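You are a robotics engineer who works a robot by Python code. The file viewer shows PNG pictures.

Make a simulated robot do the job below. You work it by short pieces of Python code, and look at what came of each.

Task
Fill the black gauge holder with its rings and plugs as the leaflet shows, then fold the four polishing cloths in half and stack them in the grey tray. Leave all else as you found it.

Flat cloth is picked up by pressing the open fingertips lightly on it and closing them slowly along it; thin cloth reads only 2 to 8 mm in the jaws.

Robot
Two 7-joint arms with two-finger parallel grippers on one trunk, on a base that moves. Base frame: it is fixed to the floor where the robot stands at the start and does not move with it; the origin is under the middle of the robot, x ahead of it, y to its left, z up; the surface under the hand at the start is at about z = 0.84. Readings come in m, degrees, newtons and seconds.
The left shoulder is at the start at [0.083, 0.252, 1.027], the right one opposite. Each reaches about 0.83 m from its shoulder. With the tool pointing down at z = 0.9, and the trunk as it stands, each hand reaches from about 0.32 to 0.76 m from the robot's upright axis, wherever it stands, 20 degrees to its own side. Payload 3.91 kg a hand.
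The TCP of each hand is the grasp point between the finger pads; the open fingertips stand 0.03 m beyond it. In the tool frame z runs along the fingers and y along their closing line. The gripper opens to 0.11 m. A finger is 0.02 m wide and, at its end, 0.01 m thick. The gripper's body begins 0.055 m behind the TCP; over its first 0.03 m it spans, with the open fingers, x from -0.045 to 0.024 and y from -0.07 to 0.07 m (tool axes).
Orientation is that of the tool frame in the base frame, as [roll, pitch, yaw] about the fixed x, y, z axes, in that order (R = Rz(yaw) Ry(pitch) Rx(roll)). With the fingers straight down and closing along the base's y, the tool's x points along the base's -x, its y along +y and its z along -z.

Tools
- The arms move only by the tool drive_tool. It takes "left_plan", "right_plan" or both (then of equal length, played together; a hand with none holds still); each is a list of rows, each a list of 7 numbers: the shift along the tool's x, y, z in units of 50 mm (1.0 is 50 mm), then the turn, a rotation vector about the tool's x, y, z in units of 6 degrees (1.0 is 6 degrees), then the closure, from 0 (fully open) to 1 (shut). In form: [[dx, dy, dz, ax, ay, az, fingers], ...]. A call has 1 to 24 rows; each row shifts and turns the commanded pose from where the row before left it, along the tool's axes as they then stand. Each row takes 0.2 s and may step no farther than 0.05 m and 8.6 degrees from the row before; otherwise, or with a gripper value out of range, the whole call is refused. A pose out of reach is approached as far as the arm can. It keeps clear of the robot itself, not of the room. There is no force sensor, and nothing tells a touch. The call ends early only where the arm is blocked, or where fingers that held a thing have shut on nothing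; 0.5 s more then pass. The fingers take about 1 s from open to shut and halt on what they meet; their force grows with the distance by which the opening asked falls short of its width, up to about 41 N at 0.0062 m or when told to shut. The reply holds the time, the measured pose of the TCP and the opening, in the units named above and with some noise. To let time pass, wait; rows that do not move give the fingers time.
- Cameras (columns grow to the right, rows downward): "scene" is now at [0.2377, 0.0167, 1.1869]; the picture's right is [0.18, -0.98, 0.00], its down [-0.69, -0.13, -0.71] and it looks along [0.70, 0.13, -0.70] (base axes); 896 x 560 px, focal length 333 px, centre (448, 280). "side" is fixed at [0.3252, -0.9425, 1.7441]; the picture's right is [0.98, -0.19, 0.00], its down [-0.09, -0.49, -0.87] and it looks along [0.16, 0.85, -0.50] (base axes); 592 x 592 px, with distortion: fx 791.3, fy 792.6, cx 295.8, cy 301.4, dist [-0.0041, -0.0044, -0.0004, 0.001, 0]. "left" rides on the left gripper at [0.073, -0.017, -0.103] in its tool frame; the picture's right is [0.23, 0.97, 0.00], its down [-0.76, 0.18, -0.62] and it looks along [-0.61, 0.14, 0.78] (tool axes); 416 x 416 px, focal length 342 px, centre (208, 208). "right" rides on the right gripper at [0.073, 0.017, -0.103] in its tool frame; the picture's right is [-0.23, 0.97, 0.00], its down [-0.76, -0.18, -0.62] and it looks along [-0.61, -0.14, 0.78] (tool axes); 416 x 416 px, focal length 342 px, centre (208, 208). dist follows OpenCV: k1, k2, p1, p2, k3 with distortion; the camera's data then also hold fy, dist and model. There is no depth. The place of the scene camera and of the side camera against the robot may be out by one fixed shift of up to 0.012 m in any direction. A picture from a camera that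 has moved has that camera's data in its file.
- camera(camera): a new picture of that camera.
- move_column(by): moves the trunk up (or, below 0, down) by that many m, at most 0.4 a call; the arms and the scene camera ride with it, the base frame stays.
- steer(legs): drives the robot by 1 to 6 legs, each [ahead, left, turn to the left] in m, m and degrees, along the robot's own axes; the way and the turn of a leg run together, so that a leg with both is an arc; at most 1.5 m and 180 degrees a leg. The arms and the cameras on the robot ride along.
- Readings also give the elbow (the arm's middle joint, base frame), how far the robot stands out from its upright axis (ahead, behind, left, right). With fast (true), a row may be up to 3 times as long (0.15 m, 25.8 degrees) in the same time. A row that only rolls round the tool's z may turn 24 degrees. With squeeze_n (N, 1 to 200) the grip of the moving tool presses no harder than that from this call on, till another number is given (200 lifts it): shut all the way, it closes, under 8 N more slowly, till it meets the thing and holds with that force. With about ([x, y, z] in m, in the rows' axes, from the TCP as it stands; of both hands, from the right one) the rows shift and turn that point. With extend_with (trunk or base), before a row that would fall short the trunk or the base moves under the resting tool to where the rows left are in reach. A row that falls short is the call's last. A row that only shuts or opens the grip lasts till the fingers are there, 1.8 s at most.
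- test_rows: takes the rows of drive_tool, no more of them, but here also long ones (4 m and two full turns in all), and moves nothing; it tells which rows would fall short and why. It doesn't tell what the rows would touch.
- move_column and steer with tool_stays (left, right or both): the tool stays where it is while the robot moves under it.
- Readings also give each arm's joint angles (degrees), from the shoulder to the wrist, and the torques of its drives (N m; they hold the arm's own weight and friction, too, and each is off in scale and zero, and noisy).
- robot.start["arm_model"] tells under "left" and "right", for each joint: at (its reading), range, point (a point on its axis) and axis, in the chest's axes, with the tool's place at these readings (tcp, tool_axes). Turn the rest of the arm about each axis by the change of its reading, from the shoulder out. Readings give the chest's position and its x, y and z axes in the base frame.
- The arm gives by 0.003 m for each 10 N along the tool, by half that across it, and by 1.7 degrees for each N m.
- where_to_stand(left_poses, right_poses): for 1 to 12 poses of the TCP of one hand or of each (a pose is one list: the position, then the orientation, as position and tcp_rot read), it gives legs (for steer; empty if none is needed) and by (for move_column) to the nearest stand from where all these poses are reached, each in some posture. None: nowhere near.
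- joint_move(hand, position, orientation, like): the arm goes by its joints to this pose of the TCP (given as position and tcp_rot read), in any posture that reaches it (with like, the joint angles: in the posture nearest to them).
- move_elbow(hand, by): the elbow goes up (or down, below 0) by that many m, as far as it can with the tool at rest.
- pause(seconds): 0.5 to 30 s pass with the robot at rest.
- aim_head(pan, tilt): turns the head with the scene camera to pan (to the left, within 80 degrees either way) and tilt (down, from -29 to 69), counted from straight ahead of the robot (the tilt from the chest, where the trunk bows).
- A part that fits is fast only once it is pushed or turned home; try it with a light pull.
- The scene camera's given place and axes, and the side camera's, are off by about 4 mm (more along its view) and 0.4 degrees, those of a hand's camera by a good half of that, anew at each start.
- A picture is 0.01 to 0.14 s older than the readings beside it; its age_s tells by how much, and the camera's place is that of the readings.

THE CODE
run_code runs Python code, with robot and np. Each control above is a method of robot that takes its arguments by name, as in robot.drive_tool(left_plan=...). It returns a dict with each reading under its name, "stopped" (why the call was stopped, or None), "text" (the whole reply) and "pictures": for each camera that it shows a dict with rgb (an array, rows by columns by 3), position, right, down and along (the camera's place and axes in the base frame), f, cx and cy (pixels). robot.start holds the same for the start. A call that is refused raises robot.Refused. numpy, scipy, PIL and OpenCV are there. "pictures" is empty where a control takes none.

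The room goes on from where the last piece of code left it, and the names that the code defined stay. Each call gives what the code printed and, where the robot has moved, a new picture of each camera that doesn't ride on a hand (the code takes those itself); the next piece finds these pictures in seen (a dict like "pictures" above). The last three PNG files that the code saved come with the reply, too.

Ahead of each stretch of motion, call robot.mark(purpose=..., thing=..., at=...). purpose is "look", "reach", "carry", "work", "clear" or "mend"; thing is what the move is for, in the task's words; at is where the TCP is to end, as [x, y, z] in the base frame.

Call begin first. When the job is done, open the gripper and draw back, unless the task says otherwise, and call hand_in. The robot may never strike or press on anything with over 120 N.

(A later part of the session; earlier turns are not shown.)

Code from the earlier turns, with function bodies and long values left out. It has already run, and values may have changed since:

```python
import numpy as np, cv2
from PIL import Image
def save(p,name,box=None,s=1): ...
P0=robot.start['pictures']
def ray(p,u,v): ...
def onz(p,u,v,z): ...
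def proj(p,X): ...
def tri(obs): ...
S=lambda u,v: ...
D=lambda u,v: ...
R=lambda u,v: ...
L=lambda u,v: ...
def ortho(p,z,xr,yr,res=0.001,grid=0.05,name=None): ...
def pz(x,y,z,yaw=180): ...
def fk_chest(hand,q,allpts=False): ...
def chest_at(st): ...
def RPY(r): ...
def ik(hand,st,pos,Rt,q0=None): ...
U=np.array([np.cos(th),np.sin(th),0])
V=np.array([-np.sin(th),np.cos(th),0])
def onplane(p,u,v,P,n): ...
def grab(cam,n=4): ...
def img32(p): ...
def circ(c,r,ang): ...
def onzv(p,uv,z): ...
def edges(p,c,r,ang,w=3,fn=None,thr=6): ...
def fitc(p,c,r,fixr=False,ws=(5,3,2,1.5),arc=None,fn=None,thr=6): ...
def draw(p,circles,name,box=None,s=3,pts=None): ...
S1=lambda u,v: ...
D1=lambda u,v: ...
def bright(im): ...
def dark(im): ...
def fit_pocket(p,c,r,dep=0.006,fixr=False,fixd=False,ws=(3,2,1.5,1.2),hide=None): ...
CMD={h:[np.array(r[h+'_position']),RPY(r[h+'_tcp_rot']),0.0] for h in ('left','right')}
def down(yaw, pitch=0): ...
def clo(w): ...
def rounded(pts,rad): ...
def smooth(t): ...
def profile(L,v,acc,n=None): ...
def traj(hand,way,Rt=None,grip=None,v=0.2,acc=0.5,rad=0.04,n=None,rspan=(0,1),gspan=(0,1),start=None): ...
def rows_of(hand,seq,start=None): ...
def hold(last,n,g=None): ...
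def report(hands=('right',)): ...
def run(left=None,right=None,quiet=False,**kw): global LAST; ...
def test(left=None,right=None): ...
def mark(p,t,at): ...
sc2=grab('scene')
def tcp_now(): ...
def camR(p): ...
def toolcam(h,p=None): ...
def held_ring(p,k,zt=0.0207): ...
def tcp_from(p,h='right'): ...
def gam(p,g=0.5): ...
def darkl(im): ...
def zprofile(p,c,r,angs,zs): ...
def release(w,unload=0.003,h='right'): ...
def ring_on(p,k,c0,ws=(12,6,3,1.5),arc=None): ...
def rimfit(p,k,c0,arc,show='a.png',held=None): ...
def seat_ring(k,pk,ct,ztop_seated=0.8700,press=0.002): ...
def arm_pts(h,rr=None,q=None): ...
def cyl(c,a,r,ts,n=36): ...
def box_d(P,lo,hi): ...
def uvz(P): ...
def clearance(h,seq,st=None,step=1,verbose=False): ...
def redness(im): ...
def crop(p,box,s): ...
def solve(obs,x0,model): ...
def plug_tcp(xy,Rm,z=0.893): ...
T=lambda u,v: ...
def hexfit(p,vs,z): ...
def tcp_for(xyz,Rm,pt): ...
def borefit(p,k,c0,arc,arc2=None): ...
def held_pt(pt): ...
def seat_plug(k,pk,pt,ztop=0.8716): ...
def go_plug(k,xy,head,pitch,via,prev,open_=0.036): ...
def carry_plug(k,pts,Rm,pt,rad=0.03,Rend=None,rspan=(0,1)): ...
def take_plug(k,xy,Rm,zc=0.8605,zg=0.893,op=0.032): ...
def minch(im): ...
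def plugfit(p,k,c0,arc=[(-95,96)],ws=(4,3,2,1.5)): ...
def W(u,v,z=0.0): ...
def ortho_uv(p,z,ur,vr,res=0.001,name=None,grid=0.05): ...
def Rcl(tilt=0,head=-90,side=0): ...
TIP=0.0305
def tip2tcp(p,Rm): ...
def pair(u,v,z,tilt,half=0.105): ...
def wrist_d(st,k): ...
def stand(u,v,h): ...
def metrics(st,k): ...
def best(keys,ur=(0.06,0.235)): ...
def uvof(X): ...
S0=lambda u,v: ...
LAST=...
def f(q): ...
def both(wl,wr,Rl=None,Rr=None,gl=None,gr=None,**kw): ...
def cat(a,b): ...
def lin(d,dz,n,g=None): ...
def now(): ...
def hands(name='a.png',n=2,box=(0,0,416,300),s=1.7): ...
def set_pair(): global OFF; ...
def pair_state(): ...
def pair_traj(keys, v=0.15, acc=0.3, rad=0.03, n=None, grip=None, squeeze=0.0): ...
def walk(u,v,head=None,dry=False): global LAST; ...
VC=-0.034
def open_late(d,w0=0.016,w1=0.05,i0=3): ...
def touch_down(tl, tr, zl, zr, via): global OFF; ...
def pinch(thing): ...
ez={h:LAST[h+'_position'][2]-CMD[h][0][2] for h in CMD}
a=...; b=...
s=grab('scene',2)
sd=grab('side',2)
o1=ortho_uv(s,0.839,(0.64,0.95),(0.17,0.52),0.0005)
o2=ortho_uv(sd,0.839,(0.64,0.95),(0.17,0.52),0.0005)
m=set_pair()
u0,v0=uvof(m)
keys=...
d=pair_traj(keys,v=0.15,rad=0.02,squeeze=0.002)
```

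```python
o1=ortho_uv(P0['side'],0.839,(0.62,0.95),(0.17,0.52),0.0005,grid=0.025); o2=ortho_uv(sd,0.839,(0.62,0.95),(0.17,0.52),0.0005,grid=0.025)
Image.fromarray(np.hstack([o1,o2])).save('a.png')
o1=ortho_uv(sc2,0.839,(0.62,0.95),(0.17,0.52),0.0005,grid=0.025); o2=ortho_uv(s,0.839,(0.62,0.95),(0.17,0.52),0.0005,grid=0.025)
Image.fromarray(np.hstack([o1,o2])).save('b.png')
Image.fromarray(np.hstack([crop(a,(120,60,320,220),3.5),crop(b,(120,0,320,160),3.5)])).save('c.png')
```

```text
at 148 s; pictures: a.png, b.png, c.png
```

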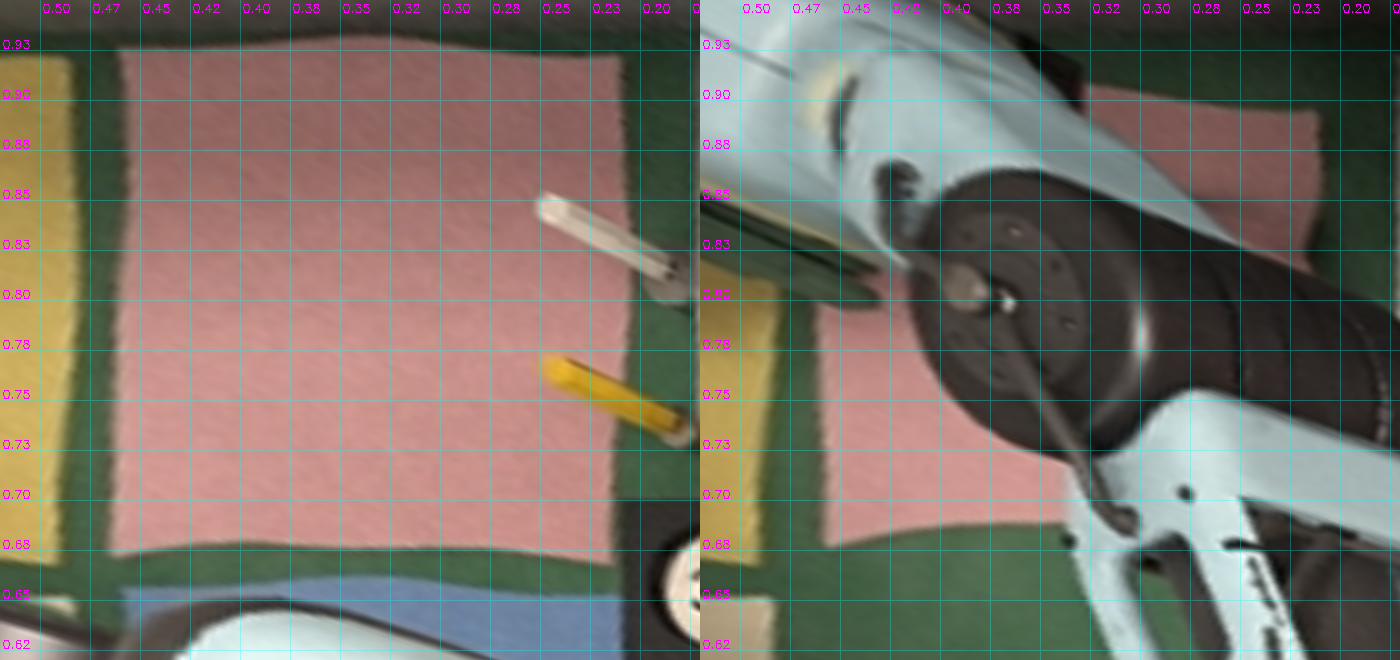

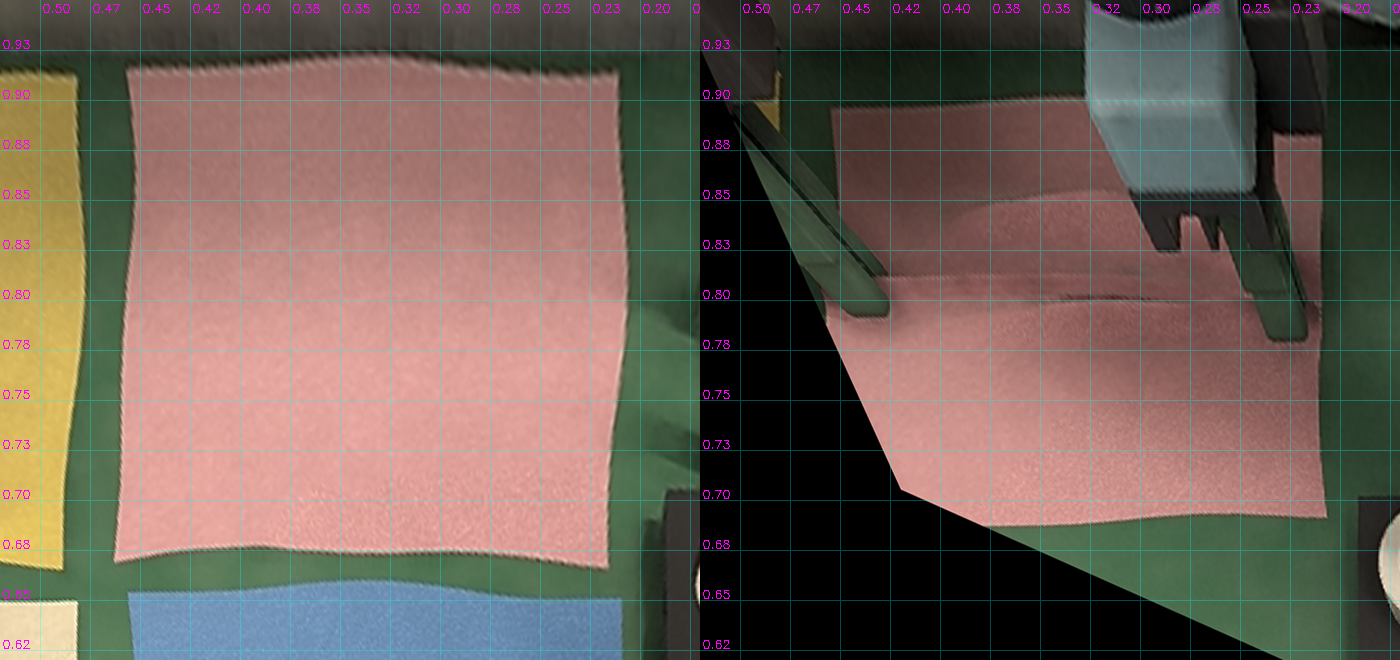

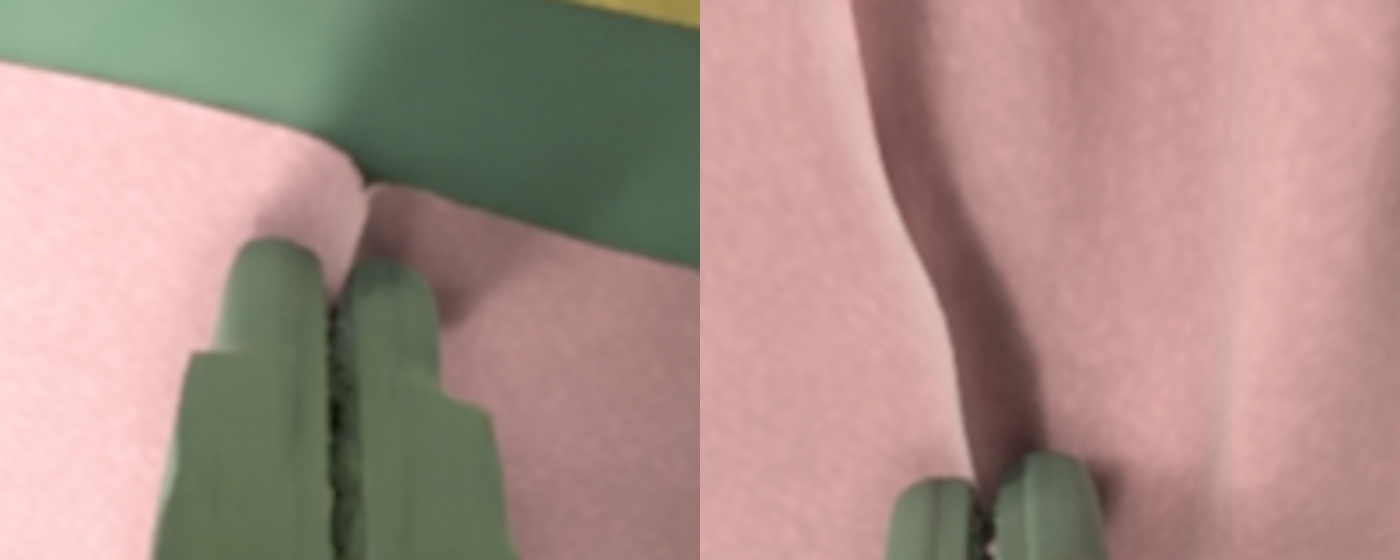

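```python
mark('mend','pink cloth',CMD['left'][0]-U*0.01)
d=lin(now(),0,4,clo(0.05)); run(left=d['left'])
a=grab('left',2); s=grab('scene',2); sd=grab('side',2)
o1=ortho_uv(s,0.839,(0.62,0.95),(0.17,0.52),0.0005,grid=0.025); o2=ortho_uv(sd,0.839,(0.62,0.95),(0.17,0.52),0.0005,grid=0.025)
Image.fromarray(np.hstack([o1,o2])).save('a.png'); Image.fromarray(crop(a,(0,0,416,300),2.5)).save('b.png')
```

```text
left t 149.8 pos [0.737  0.5409 0.8751] err mm [ 1.9 -1.3  2.3] rot err [ 0.1  0.  -0.1] open 0.0496 q [129.2, 37.1, -91.7, 76.3, 93.5, -92.3, -55.0] tau [17.89, 1.21, 5.63, 1.3, -0.14, 0.39, -0.1] stopped None
at 150 s; pictures: scene, side, a.png, b.png
```

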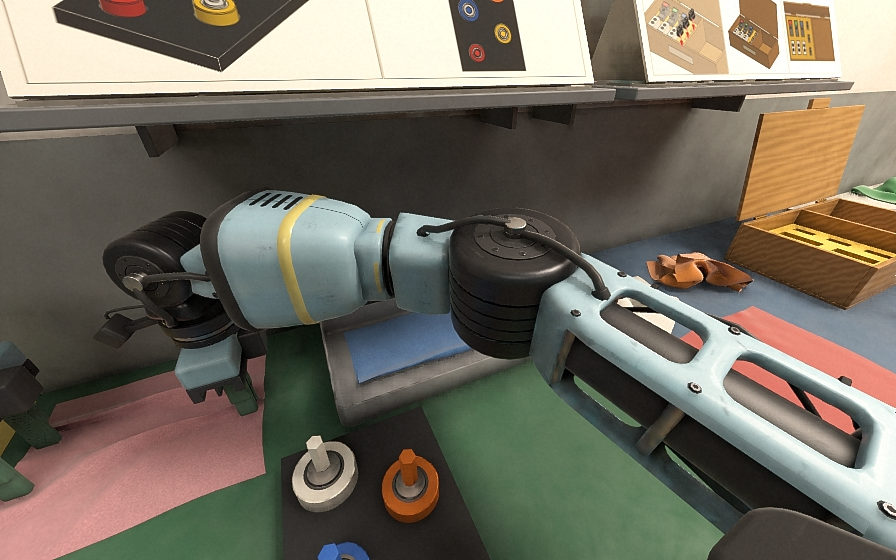

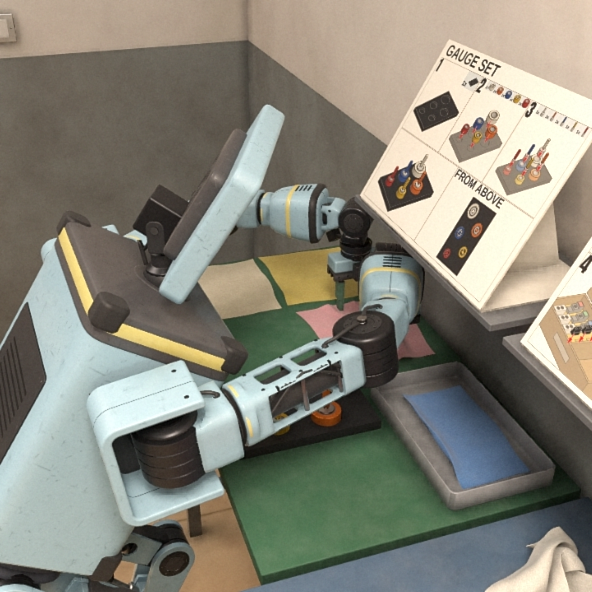

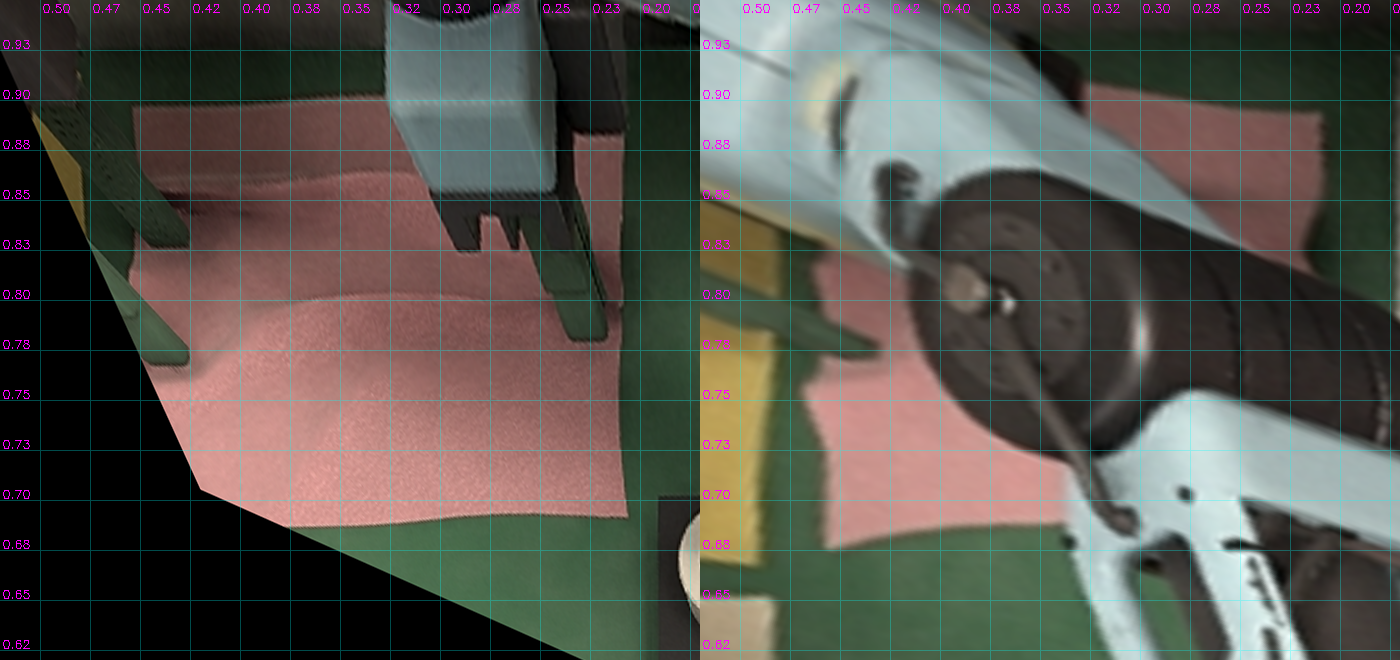

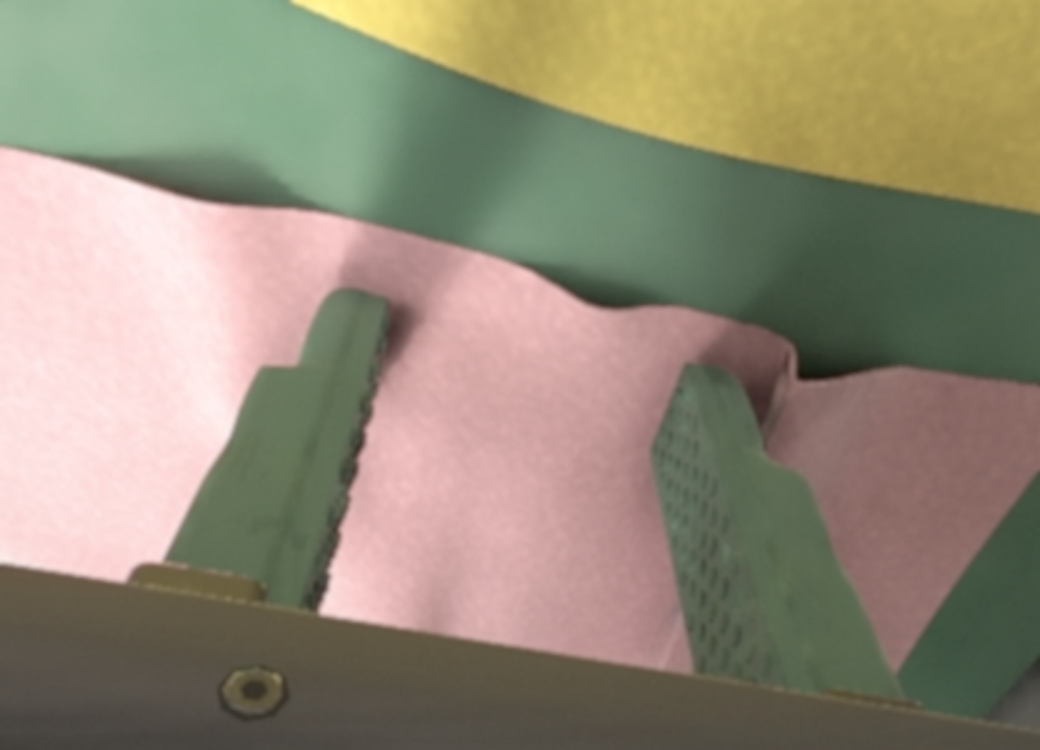

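```python
import inspect
print(CMD, OFF, TIP)
ps=grab('scene',3); pd_=grab('side',3)
save(ps['rgb'],'s.png') if False else None
```

```text
{'left': [array([0.7351, 0.5422, 0.8728]), array([[-0.1357,  0.9907,  0.    ],
       [ 0.9907,  0.1357,  0.    ],
       [ 0.    ,  0.    , -1.    ]]), 0.5454545454545454], 'right': [array([0.7514, 0.3304, 0.867 ]), array([[-0.1357,  0.9907,  0.    ],
       [ 0.9907,  0.1357,  0.    ],
       [ 0.    ,  0.    , -1.    ]]), 1.0]} {'left': array([-0.0018,  0.1068,  0.0058]), 'right': array([ 0.0144, -0.105 ,  0.    ])} 0.0305
at 150 s; pictures: none, as the robot has not moved
```

```python
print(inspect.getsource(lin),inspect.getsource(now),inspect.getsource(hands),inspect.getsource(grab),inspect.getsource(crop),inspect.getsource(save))
a=ortho_uv(ps,0.841,(0.62,0.96),(0.16,0.52),0.0006)
b=ortho_uv(pd_,0.841,(0.62,0.96),(0.16,0.52),0.0006)
Image.fromarray(np.hstack([a,b])).save('o.png')
pl,pr=hands()
Image.fromarray(ps['rgb']).save('s.png')
for h in ('left','right'): print(h,uvof(np.array(LAST[h+'_position'])),uvof(CMD[h][0]))
```

```text
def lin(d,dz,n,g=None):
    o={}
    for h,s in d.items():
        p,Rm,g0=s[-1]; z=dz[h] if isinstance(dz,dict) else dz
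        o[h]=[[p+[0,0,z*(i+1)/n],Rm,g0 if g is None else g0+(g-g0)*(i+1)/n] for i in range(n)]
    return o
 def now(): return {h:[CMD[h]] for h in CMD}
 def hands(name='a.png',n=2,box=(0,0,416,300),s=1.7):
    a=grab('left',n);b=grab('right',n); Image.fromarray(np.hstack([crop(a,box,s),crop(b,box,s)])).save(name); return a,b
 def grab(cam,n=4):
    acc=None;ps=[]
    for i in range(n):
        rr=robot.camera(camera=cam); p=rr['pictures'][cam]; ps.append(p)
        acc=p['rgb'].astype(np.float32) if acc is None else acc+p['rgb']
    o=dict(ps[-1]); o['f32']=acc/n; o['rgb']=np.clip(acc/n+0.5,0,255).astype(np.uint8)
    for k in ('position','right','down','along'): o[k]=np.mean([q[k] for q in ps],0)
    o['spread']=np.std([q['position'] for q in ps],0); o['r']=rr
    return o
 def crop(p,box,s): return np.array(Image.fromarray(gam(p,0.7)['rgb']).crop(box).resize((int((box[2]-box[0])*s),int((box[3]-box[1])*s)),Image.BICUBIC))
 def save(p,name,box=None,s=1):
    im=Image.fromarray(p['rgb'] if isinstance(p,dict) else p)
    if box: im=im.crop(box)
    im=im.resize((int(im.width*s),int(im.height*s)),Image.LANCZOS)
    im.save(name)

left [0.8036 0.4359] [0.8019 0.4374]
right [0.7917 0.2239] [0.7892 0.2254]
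at 150 s; pictures: o.png, a.png, s.png
```

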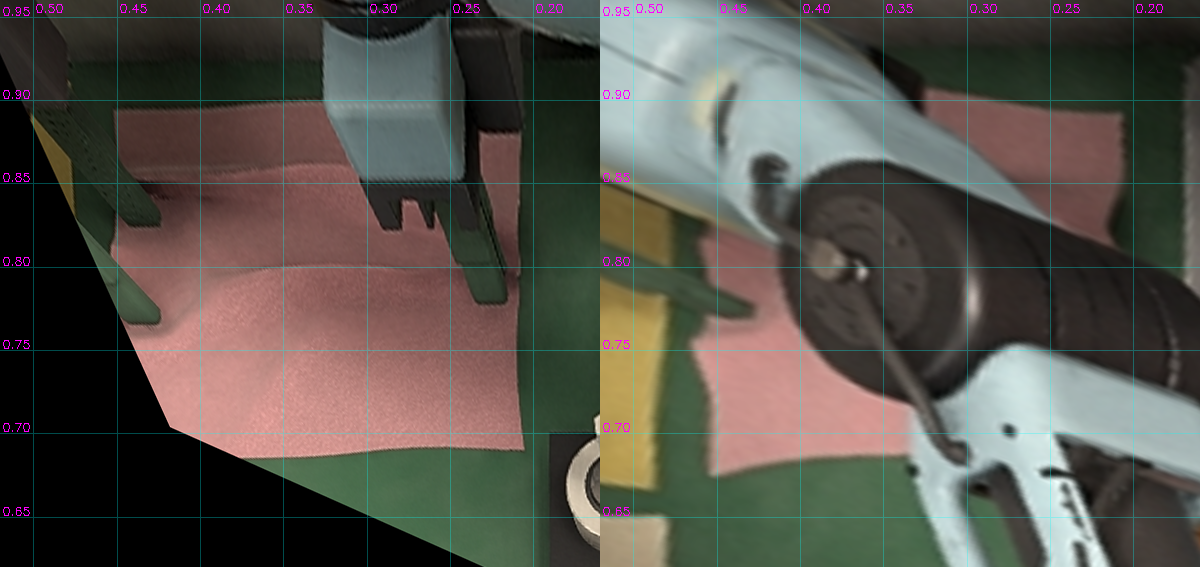

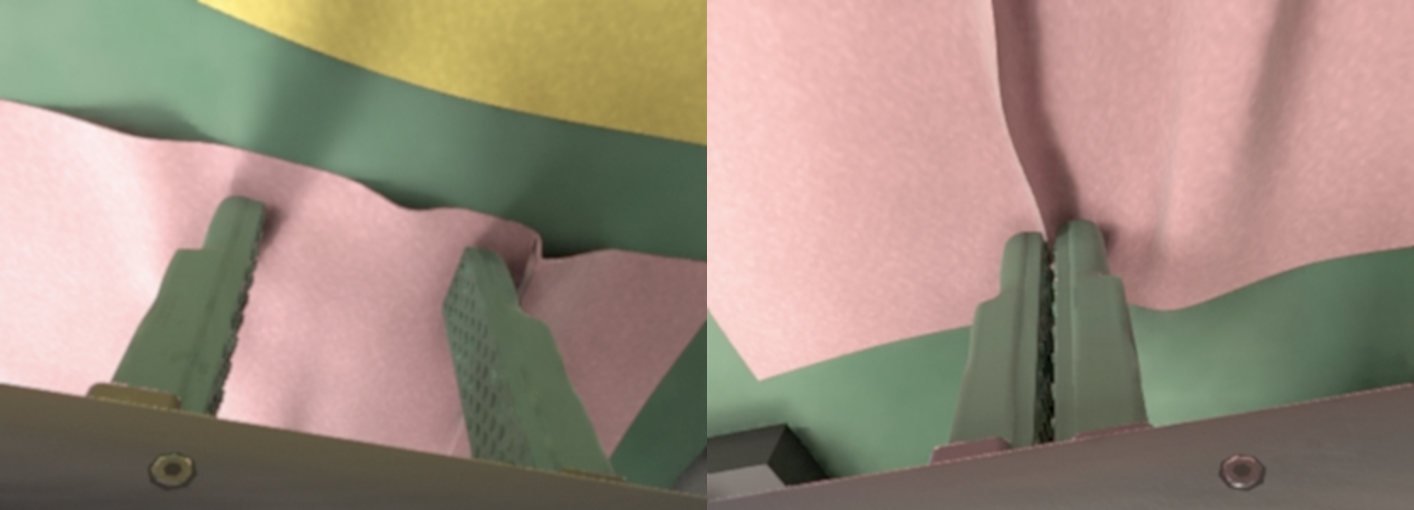

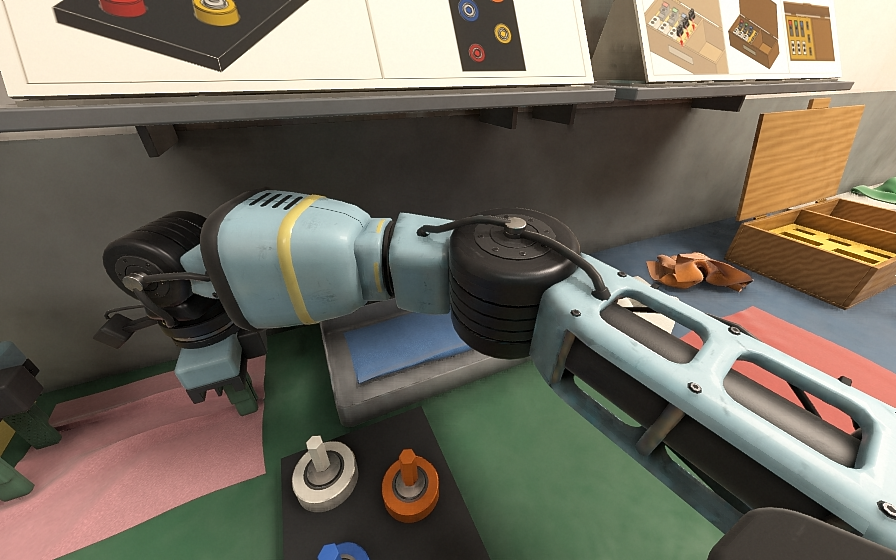

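```python
Rl=RPY(LAST['left_tcp_rot']); print('left z axis in uv',Rl[:,2]@U,Rl[:,2]@V,'y axis z',Rl[2,1])
Rr=RPY(LAST['right_tcp_rot']); print('right z axis in uv',Rr[:,2]@U,Rr[:,2]@V,'y axis z',Rr[2,1])
p0,R0,g0=CMD['left']
tg=p0-U*0.009; tg[2]=0.8718
mark('mend','pink cloth',tg)
g=clo(0.044)
seq=[[p0+[0,0,0.005],R0,g0],[p0+[0,0,0.010]-U*0.003,R0,g0],[p0+[0,0,0.010]-U*0.007,R0,g],[tg+[0,0,0.009],R0,g],[tg+[0,0,0.006],R0,g],[tg+[0,0,0.003],R0,g],[tg,R0,g]]
run(left=seq)
Rl=RPY(LAST['left_tcp_rot']); print('left z axis in uv',Rl[:,2]@U,Rl[:,2]@V,'y axis z',Rl[2,1])
ps=grab('scene',3); pd_=grab('side',3)
a=ortho_uv(ps,0.841,(0.62,0.96),(0.16,0.52),0.0006)
b=ortho_uv(pd_,0.841,(0.62,0.96),(0.16,0.52),0.0006)
Image.fromarray(np.hstack([a,b])).save('o.png')
pl,pr=hands()
for h in ('left','right'): print(h,uvof(np.array(LAST[h+'_position'])),LAST[h+'_position'][2],uvof(CMD[h][0]))
```

```text
left z axis in uv 3.0461711046866934e-06 0.0017453257076118667 y axis z -1.22514845490862e-16
right z axis in uv -1.2184647302481436e-05 -0.0034906301489807763 y axis z 1.22514845490862e-16
left t 151.5 pos [0.7285 0.5399 0.8749] err mm [ 2.3 -1.1  3.1] rot err [ 0.1 -0.2 -0.1] open 0.044 q [129.0, 38.6, -91.2, 79.3, 93.2, -92.4, -53.4] tau [15.96, 0.83, 5.02, 1.84, 0.22, 0.07, -0.06] stopped None
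left z axis in uv 0.0034936922512053426 0.0017392227415599355 y axis z 0.00349064609865885
left [0.795 0.436] 0.8749 [0.7929 0.4374]
right [0.7917 0.2239] 0.8697 [0.7892 0.2254]
at 152 s; pictures: scene, side, o.png, a.png
```

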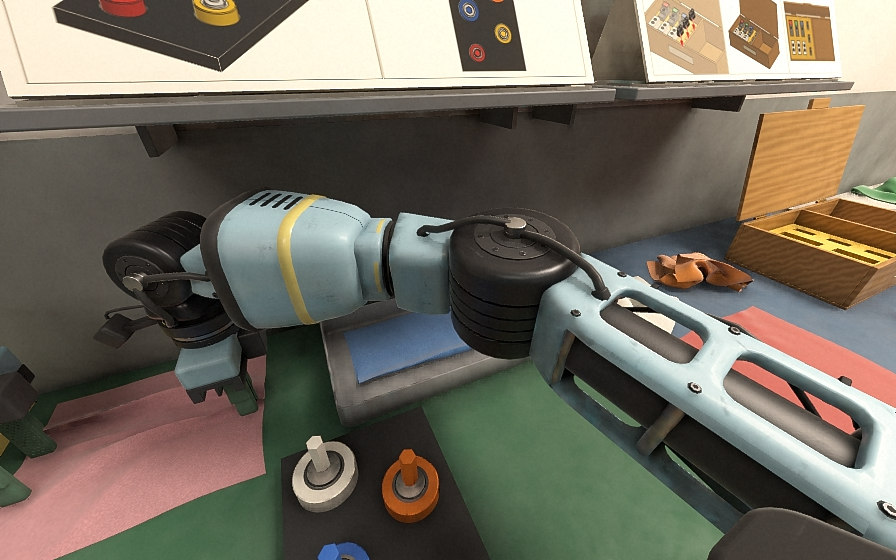

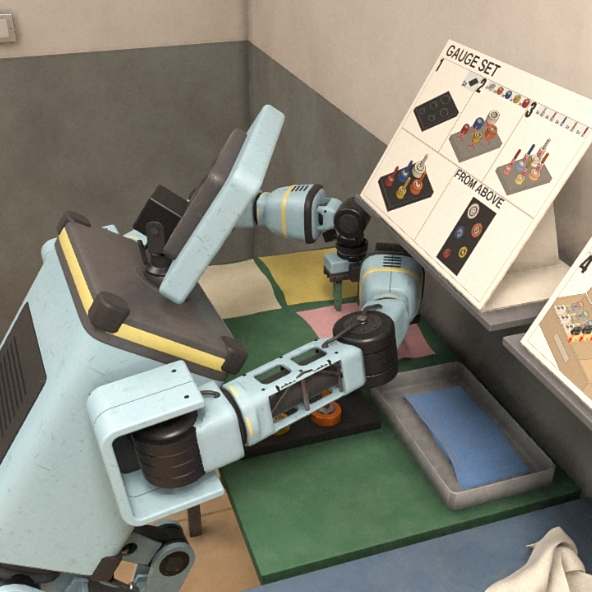

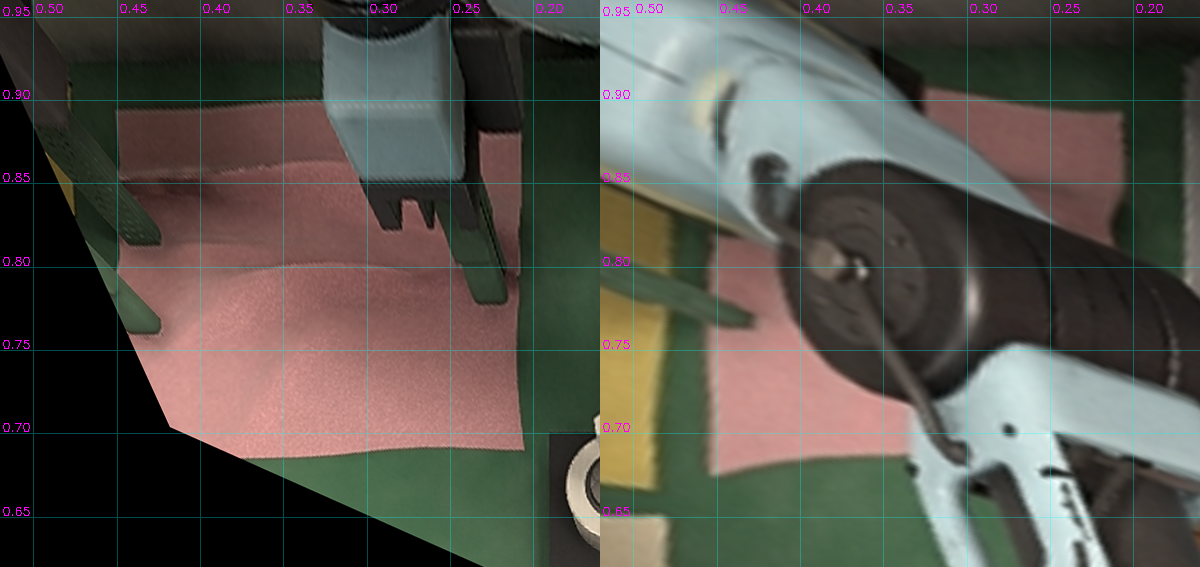

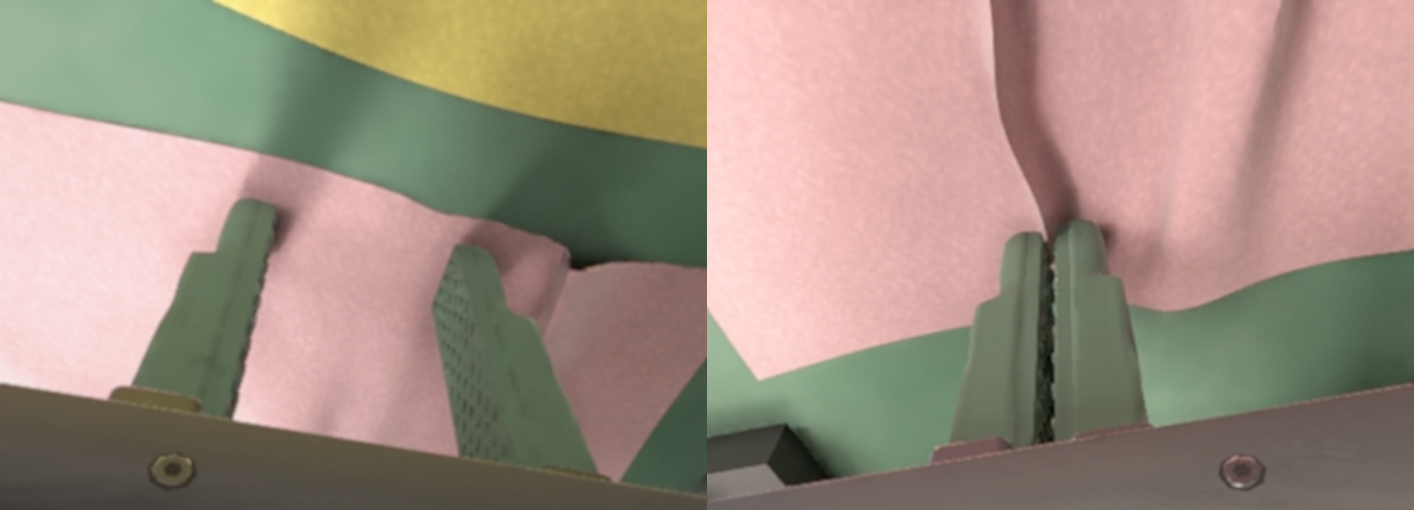

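```python
mark('work','pink cloth',CMD['left'][0])
run(left=lin({'left':[CMD['left']]},0,8,1.0)['left'])
ps=grab('scene',3); pd_=grab('side',3)
a=ortho_uv(ps,0.841,(0.62,0.96),(0.16,0.52),0.0006)
b=ortho_uv(pd_,0.841,(0.62,0.96),(0.16,0.52),0.0006)
Image.fromarray(np.hstack([a,b])).save('o.png')
pl,pr=hands()
for h in ('left','right'): print(h,uvof(np.array(LAST[h+'_position'])),LAST[h+'_position'][2],uvof(CMD[h][0]))
```

```text
left t 154.9 pos [0.7281 0.5397 0.8748] err mm [ 1.9 -1.3  3. ] rot err [-0.   0.2  0.1] open 0.0019 q [128.9, 38.5, -91.0, 79.0, 93.3, -92.7, -53.4] tau [17.09, 0.33, 5.41, 1.02, -0.25, 0.54, -0.1] stopped None
left [0.7946 0.4359] 0.8748 [0.7929 0.4374]
right [0.7917 0.2238] 0.8697 [0.7892 0.2254]
at 155 s; pictures: scene, side, o.png, a.png
```

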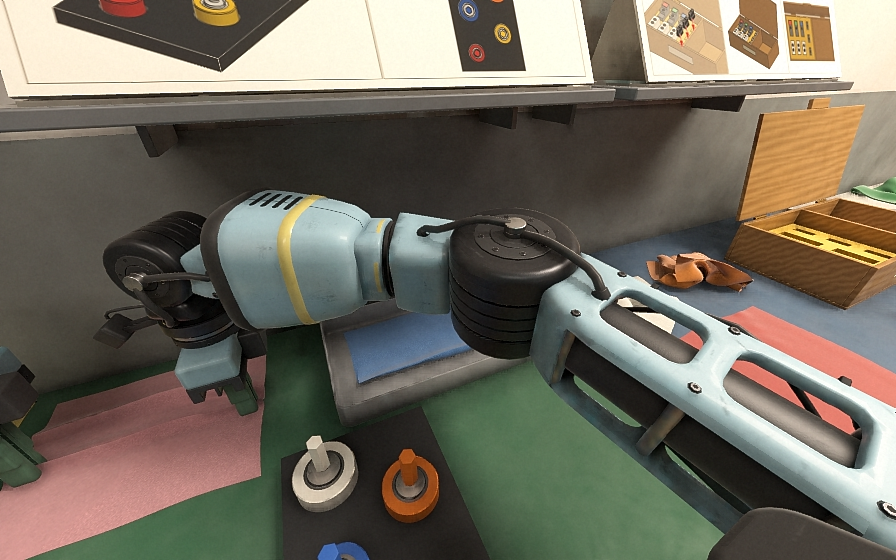

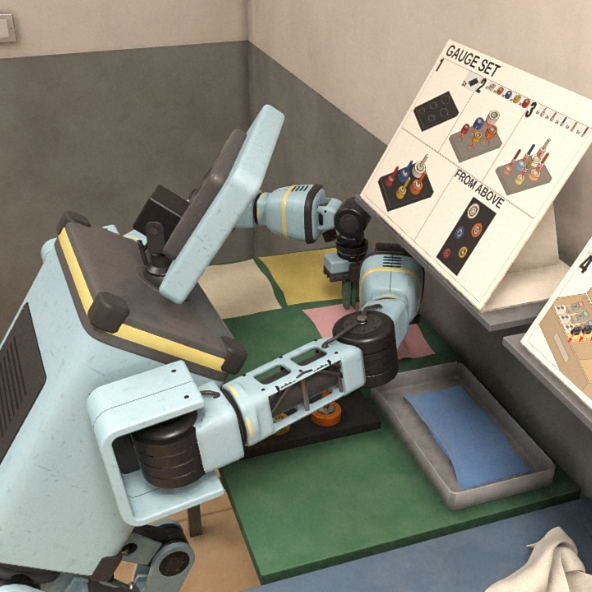

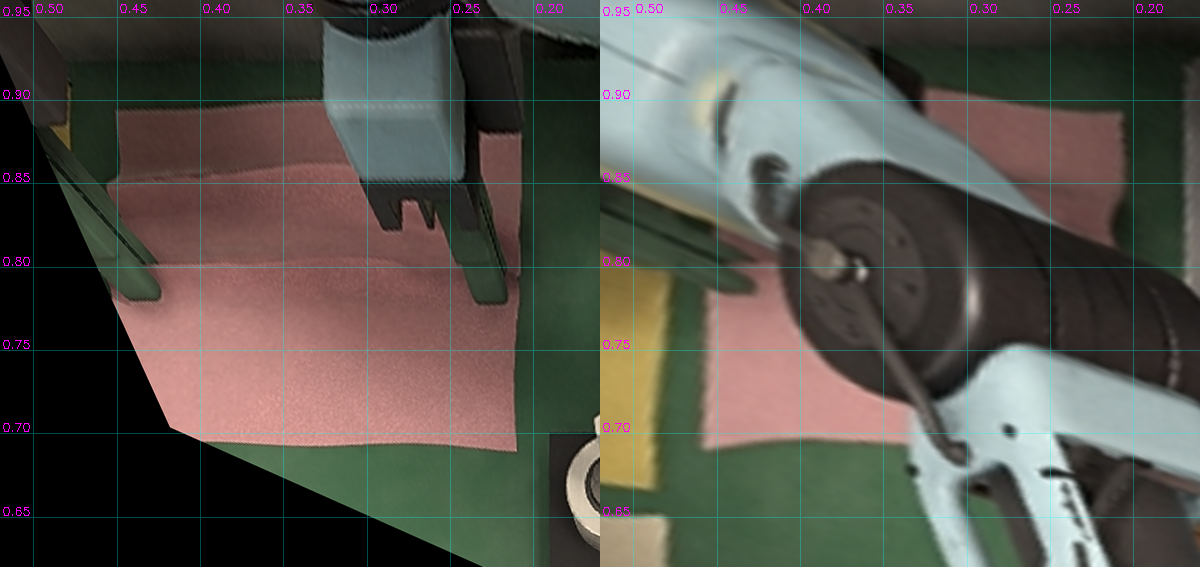

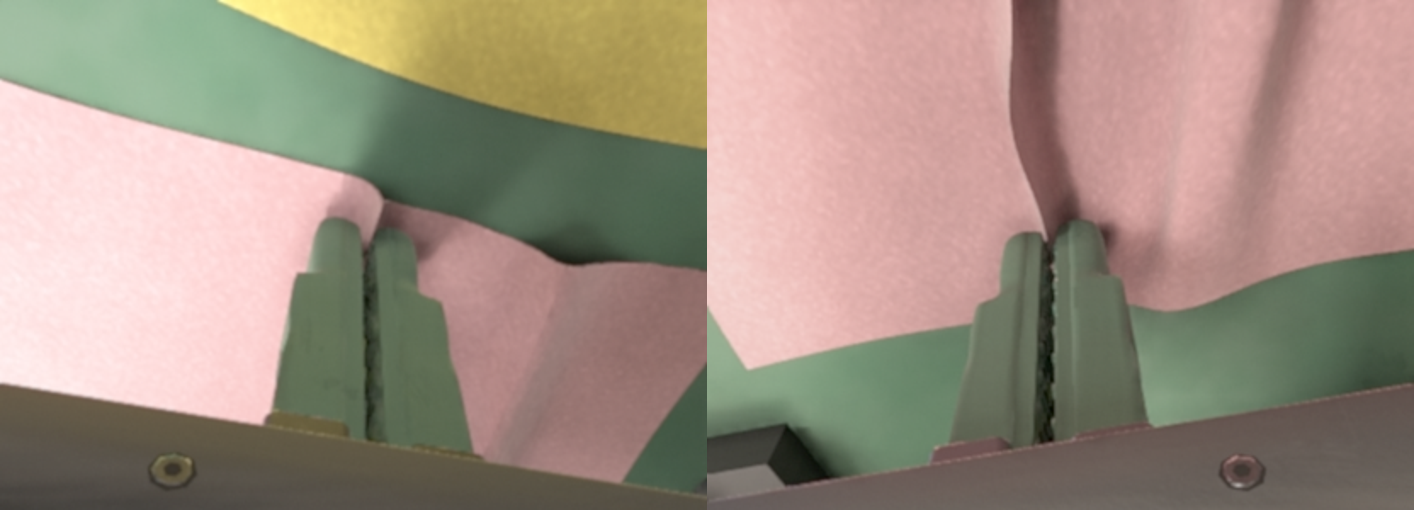

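```python
m=set_pair(); u0,v0=m@U,m@V; print(m,u0,v0,{h:(OFF[h]@U,OFF[h]@V,OFF[h][2]) for h in OFF})
keys=[(u0-0.002,v0,0.853,3),(u0-0.004,v0,0.885,30),(u0,v0,0.945,52),(u0+0.005,v0-0.02,0.998,63),(0.83,0.03,0.997,65),(0.852,VC,0.988,65),(0.862,VC,0.960,60)]
d=pair_traj(keys,v=0.15,rad=0.02,squeeze=0.002); print(len(d['left']))
t=test(**d)
ws=[clearance(h,d[h]) for h in d]
assert all(w['shelf'][0]>0.012 for w in ws)
mark('carry','pink cloth',d['right'][-1][0])
run(**d)
ps=grab('scene',3); pd_=grab('side',3)
save(pd_,'sd.png',(330,280,592,530),3.5)
pl,pr=hands(box=(0,0,416,416))
```

```text
[0.737  0.4354 0.8365] 0.7892484206956312 0.3313823004659568 {'left': (np.float64(0.0036723040576825973), np.float64(0.10601223190190869), np.float64(0.0048000000000000265)), 'right': (np.float64(4.706588018542719e-17), np.float64(-0.10601223190190863), np.float64(0.0))}
32
every row is in reach
left {'shelf': (0.0343, 17), 'wall': (0.0639, 0), 'table': (0.0899, 0), 'ikerr': (-0.0, 31)} q end [130.  -3. -88.  83.  36. -84.  -6.]
right {'shelf': (0.0154, 3), 'wall': (0.0676, 0), 'table': (0.0851, 0), 'ikerr': (-0.0, 31)} q end [ 158.   62. -123.  121. -138.   57.   -8.]
left t 162.5 pos [0.8239 0.1825 0.9799] err mm [ 2.  -1.8 -0.1] rot err [-0.  -0.  -0.1] open 0.0019 q [130.3, -3.0, -88.7, 81.8, 36.3, -83.0, -6.2] tau [18.42, 2.73, 6.16, 2.17, -0.84, 0.08, -0.07] stopped None
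right t 162.5 pos [ 0.8495 -0.0258  0.9763] err mm [ 2.8 -1.5  1. ] rot err [-0.1 -0.  -0. ] open 0.0022 q [148.7, 63.6, -111.0, 119.6, -137.8, 60.2, -13.6] tau [13.9, -4.73, 8.38, -1.74, -0.85, -0.27, -0.12] stopped None
at 163 s; pictures: scene, side, sd.png, a.png
```

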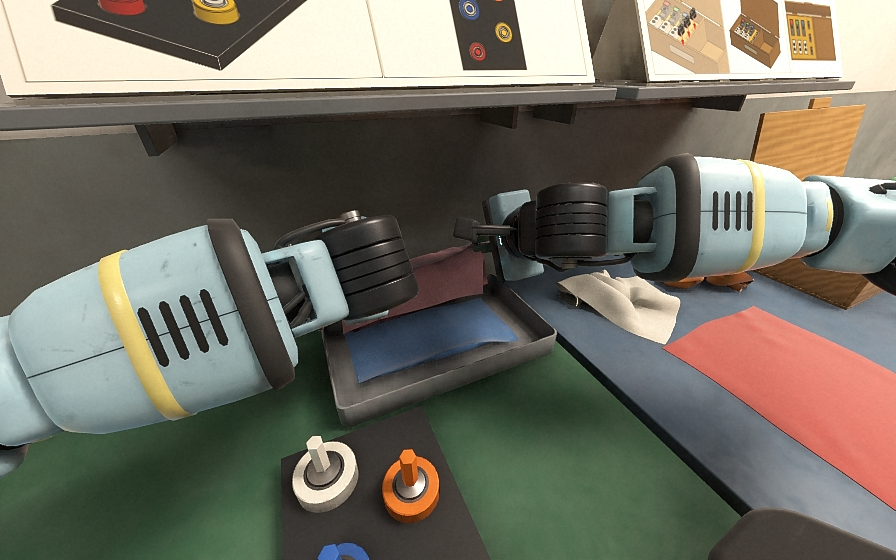

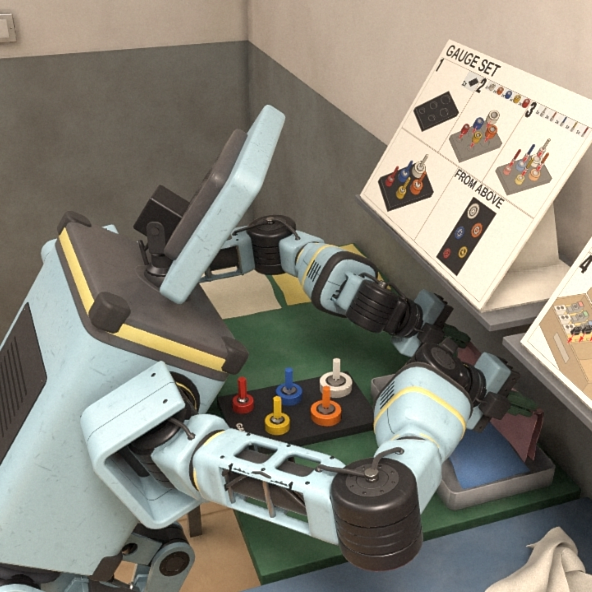

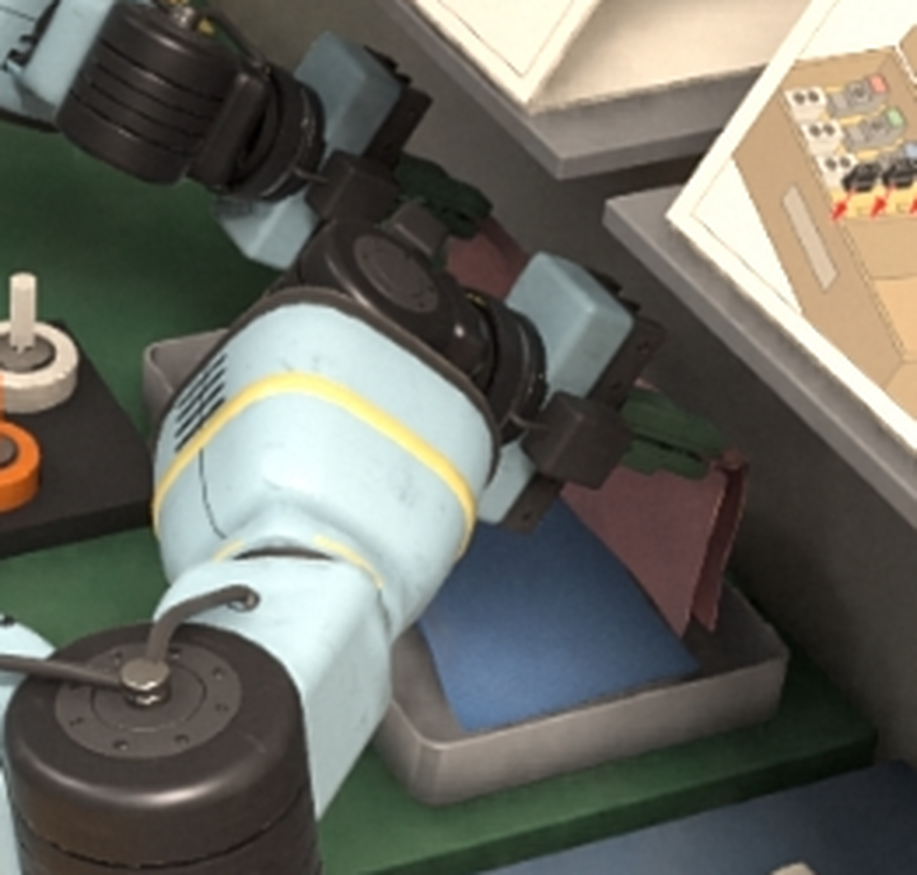

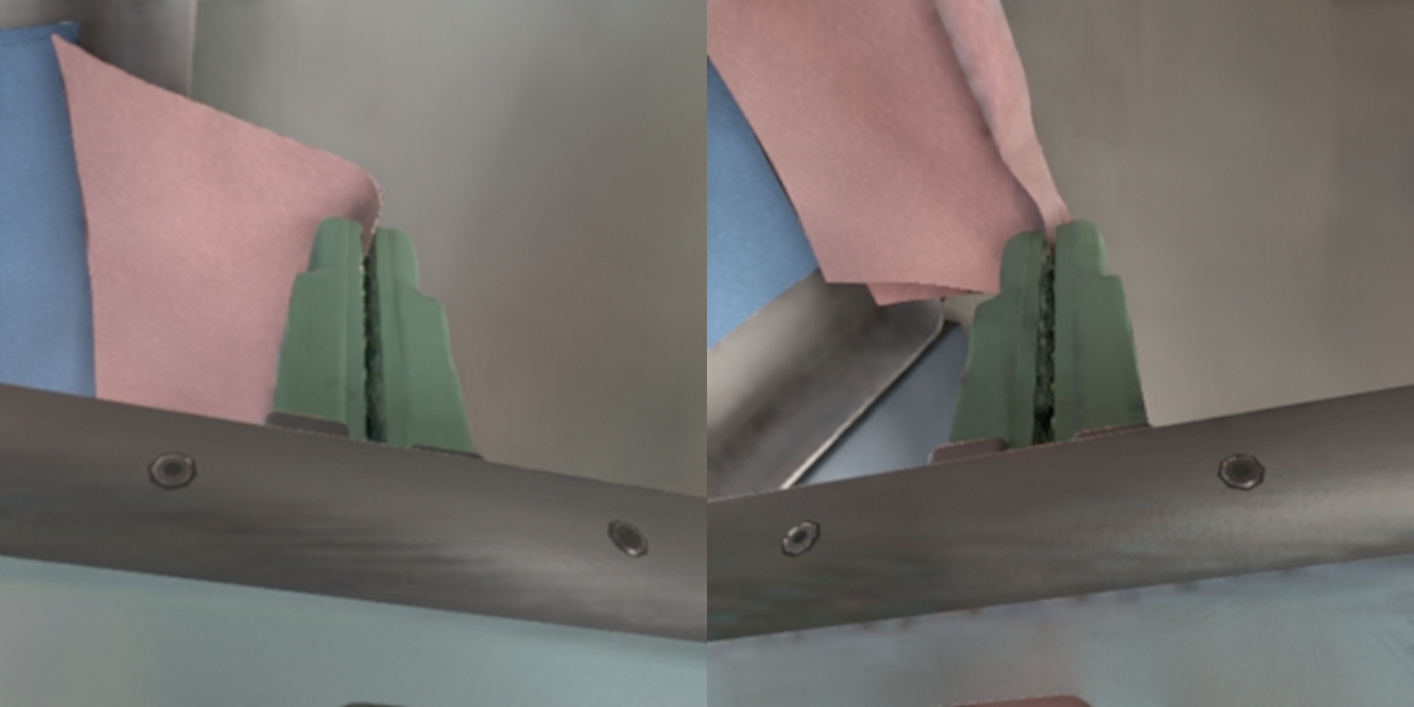

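```python
d=pair_traj([(0.861,VC,0.944,57),(0.832,VC,0.923,49),(0.796,VC,0.891,38),(0.758,VC,0.858,28)],v=0.10,rad=0.02); print(len(d['left']))
t=test(**d)
ws=[clearance(h,d[h]) for h in d]
assert all(w['shelf'][0]>0.012 for w in ws)
mark('work','pink cloth',d['right'][-1][0])
run(**d)
ps=grab('scene',3); pd_=grab('side',3)
save(pd_,'sd.png',(330,280,592,530),3.5)
pl,pr=hands(box=(0,0,416,416))
```

```text
10
every row is in reach
left {'shelf': (0.0471, 0), 'wall': (0.1014, 0), 'table': (0.0651, 9), 'ikerr': (-0.0, 9)} q end [122.  -2. -83.  87.  60. -94.  -8.]
right {'shelf': (0.0618, 0), 'wall': (0.1051, 0), 'table': (0.0603, 9), 'ikerr': (-0.0, 9)} q end [ 149.   66. -114.  125. -108.   71.  -23.]
left t 165.3 pos [0.732  0.1712 0.8891] err mm [ 1.3 -1.6 -0.6] rot err [ 0.1 -0.3 -0.1] open 0.0019 q [122.2, -2.5, -82.9, 86.5, 59.3, -93.8, -8.2] tau [17.95, 1.2, 6.47, 2.21, -0.28, -0.09, -0.12] stopped None
right t 165.3 pos [ 0.759  -0.0393  0.8865] err mm [ 3.2 -1.5  1.6] rot err [-0.   0.   0.1] open 0.0019 q [148.9, 65.4, -113.9, 123.4, -107.6, 70.3, -24.7] tau [11.58, -4.25, 7.76, -1.95, -0.54, -0.27, -0.18] stopped None
at 165 s; pictures: scene, side, sd.png, a.png
```

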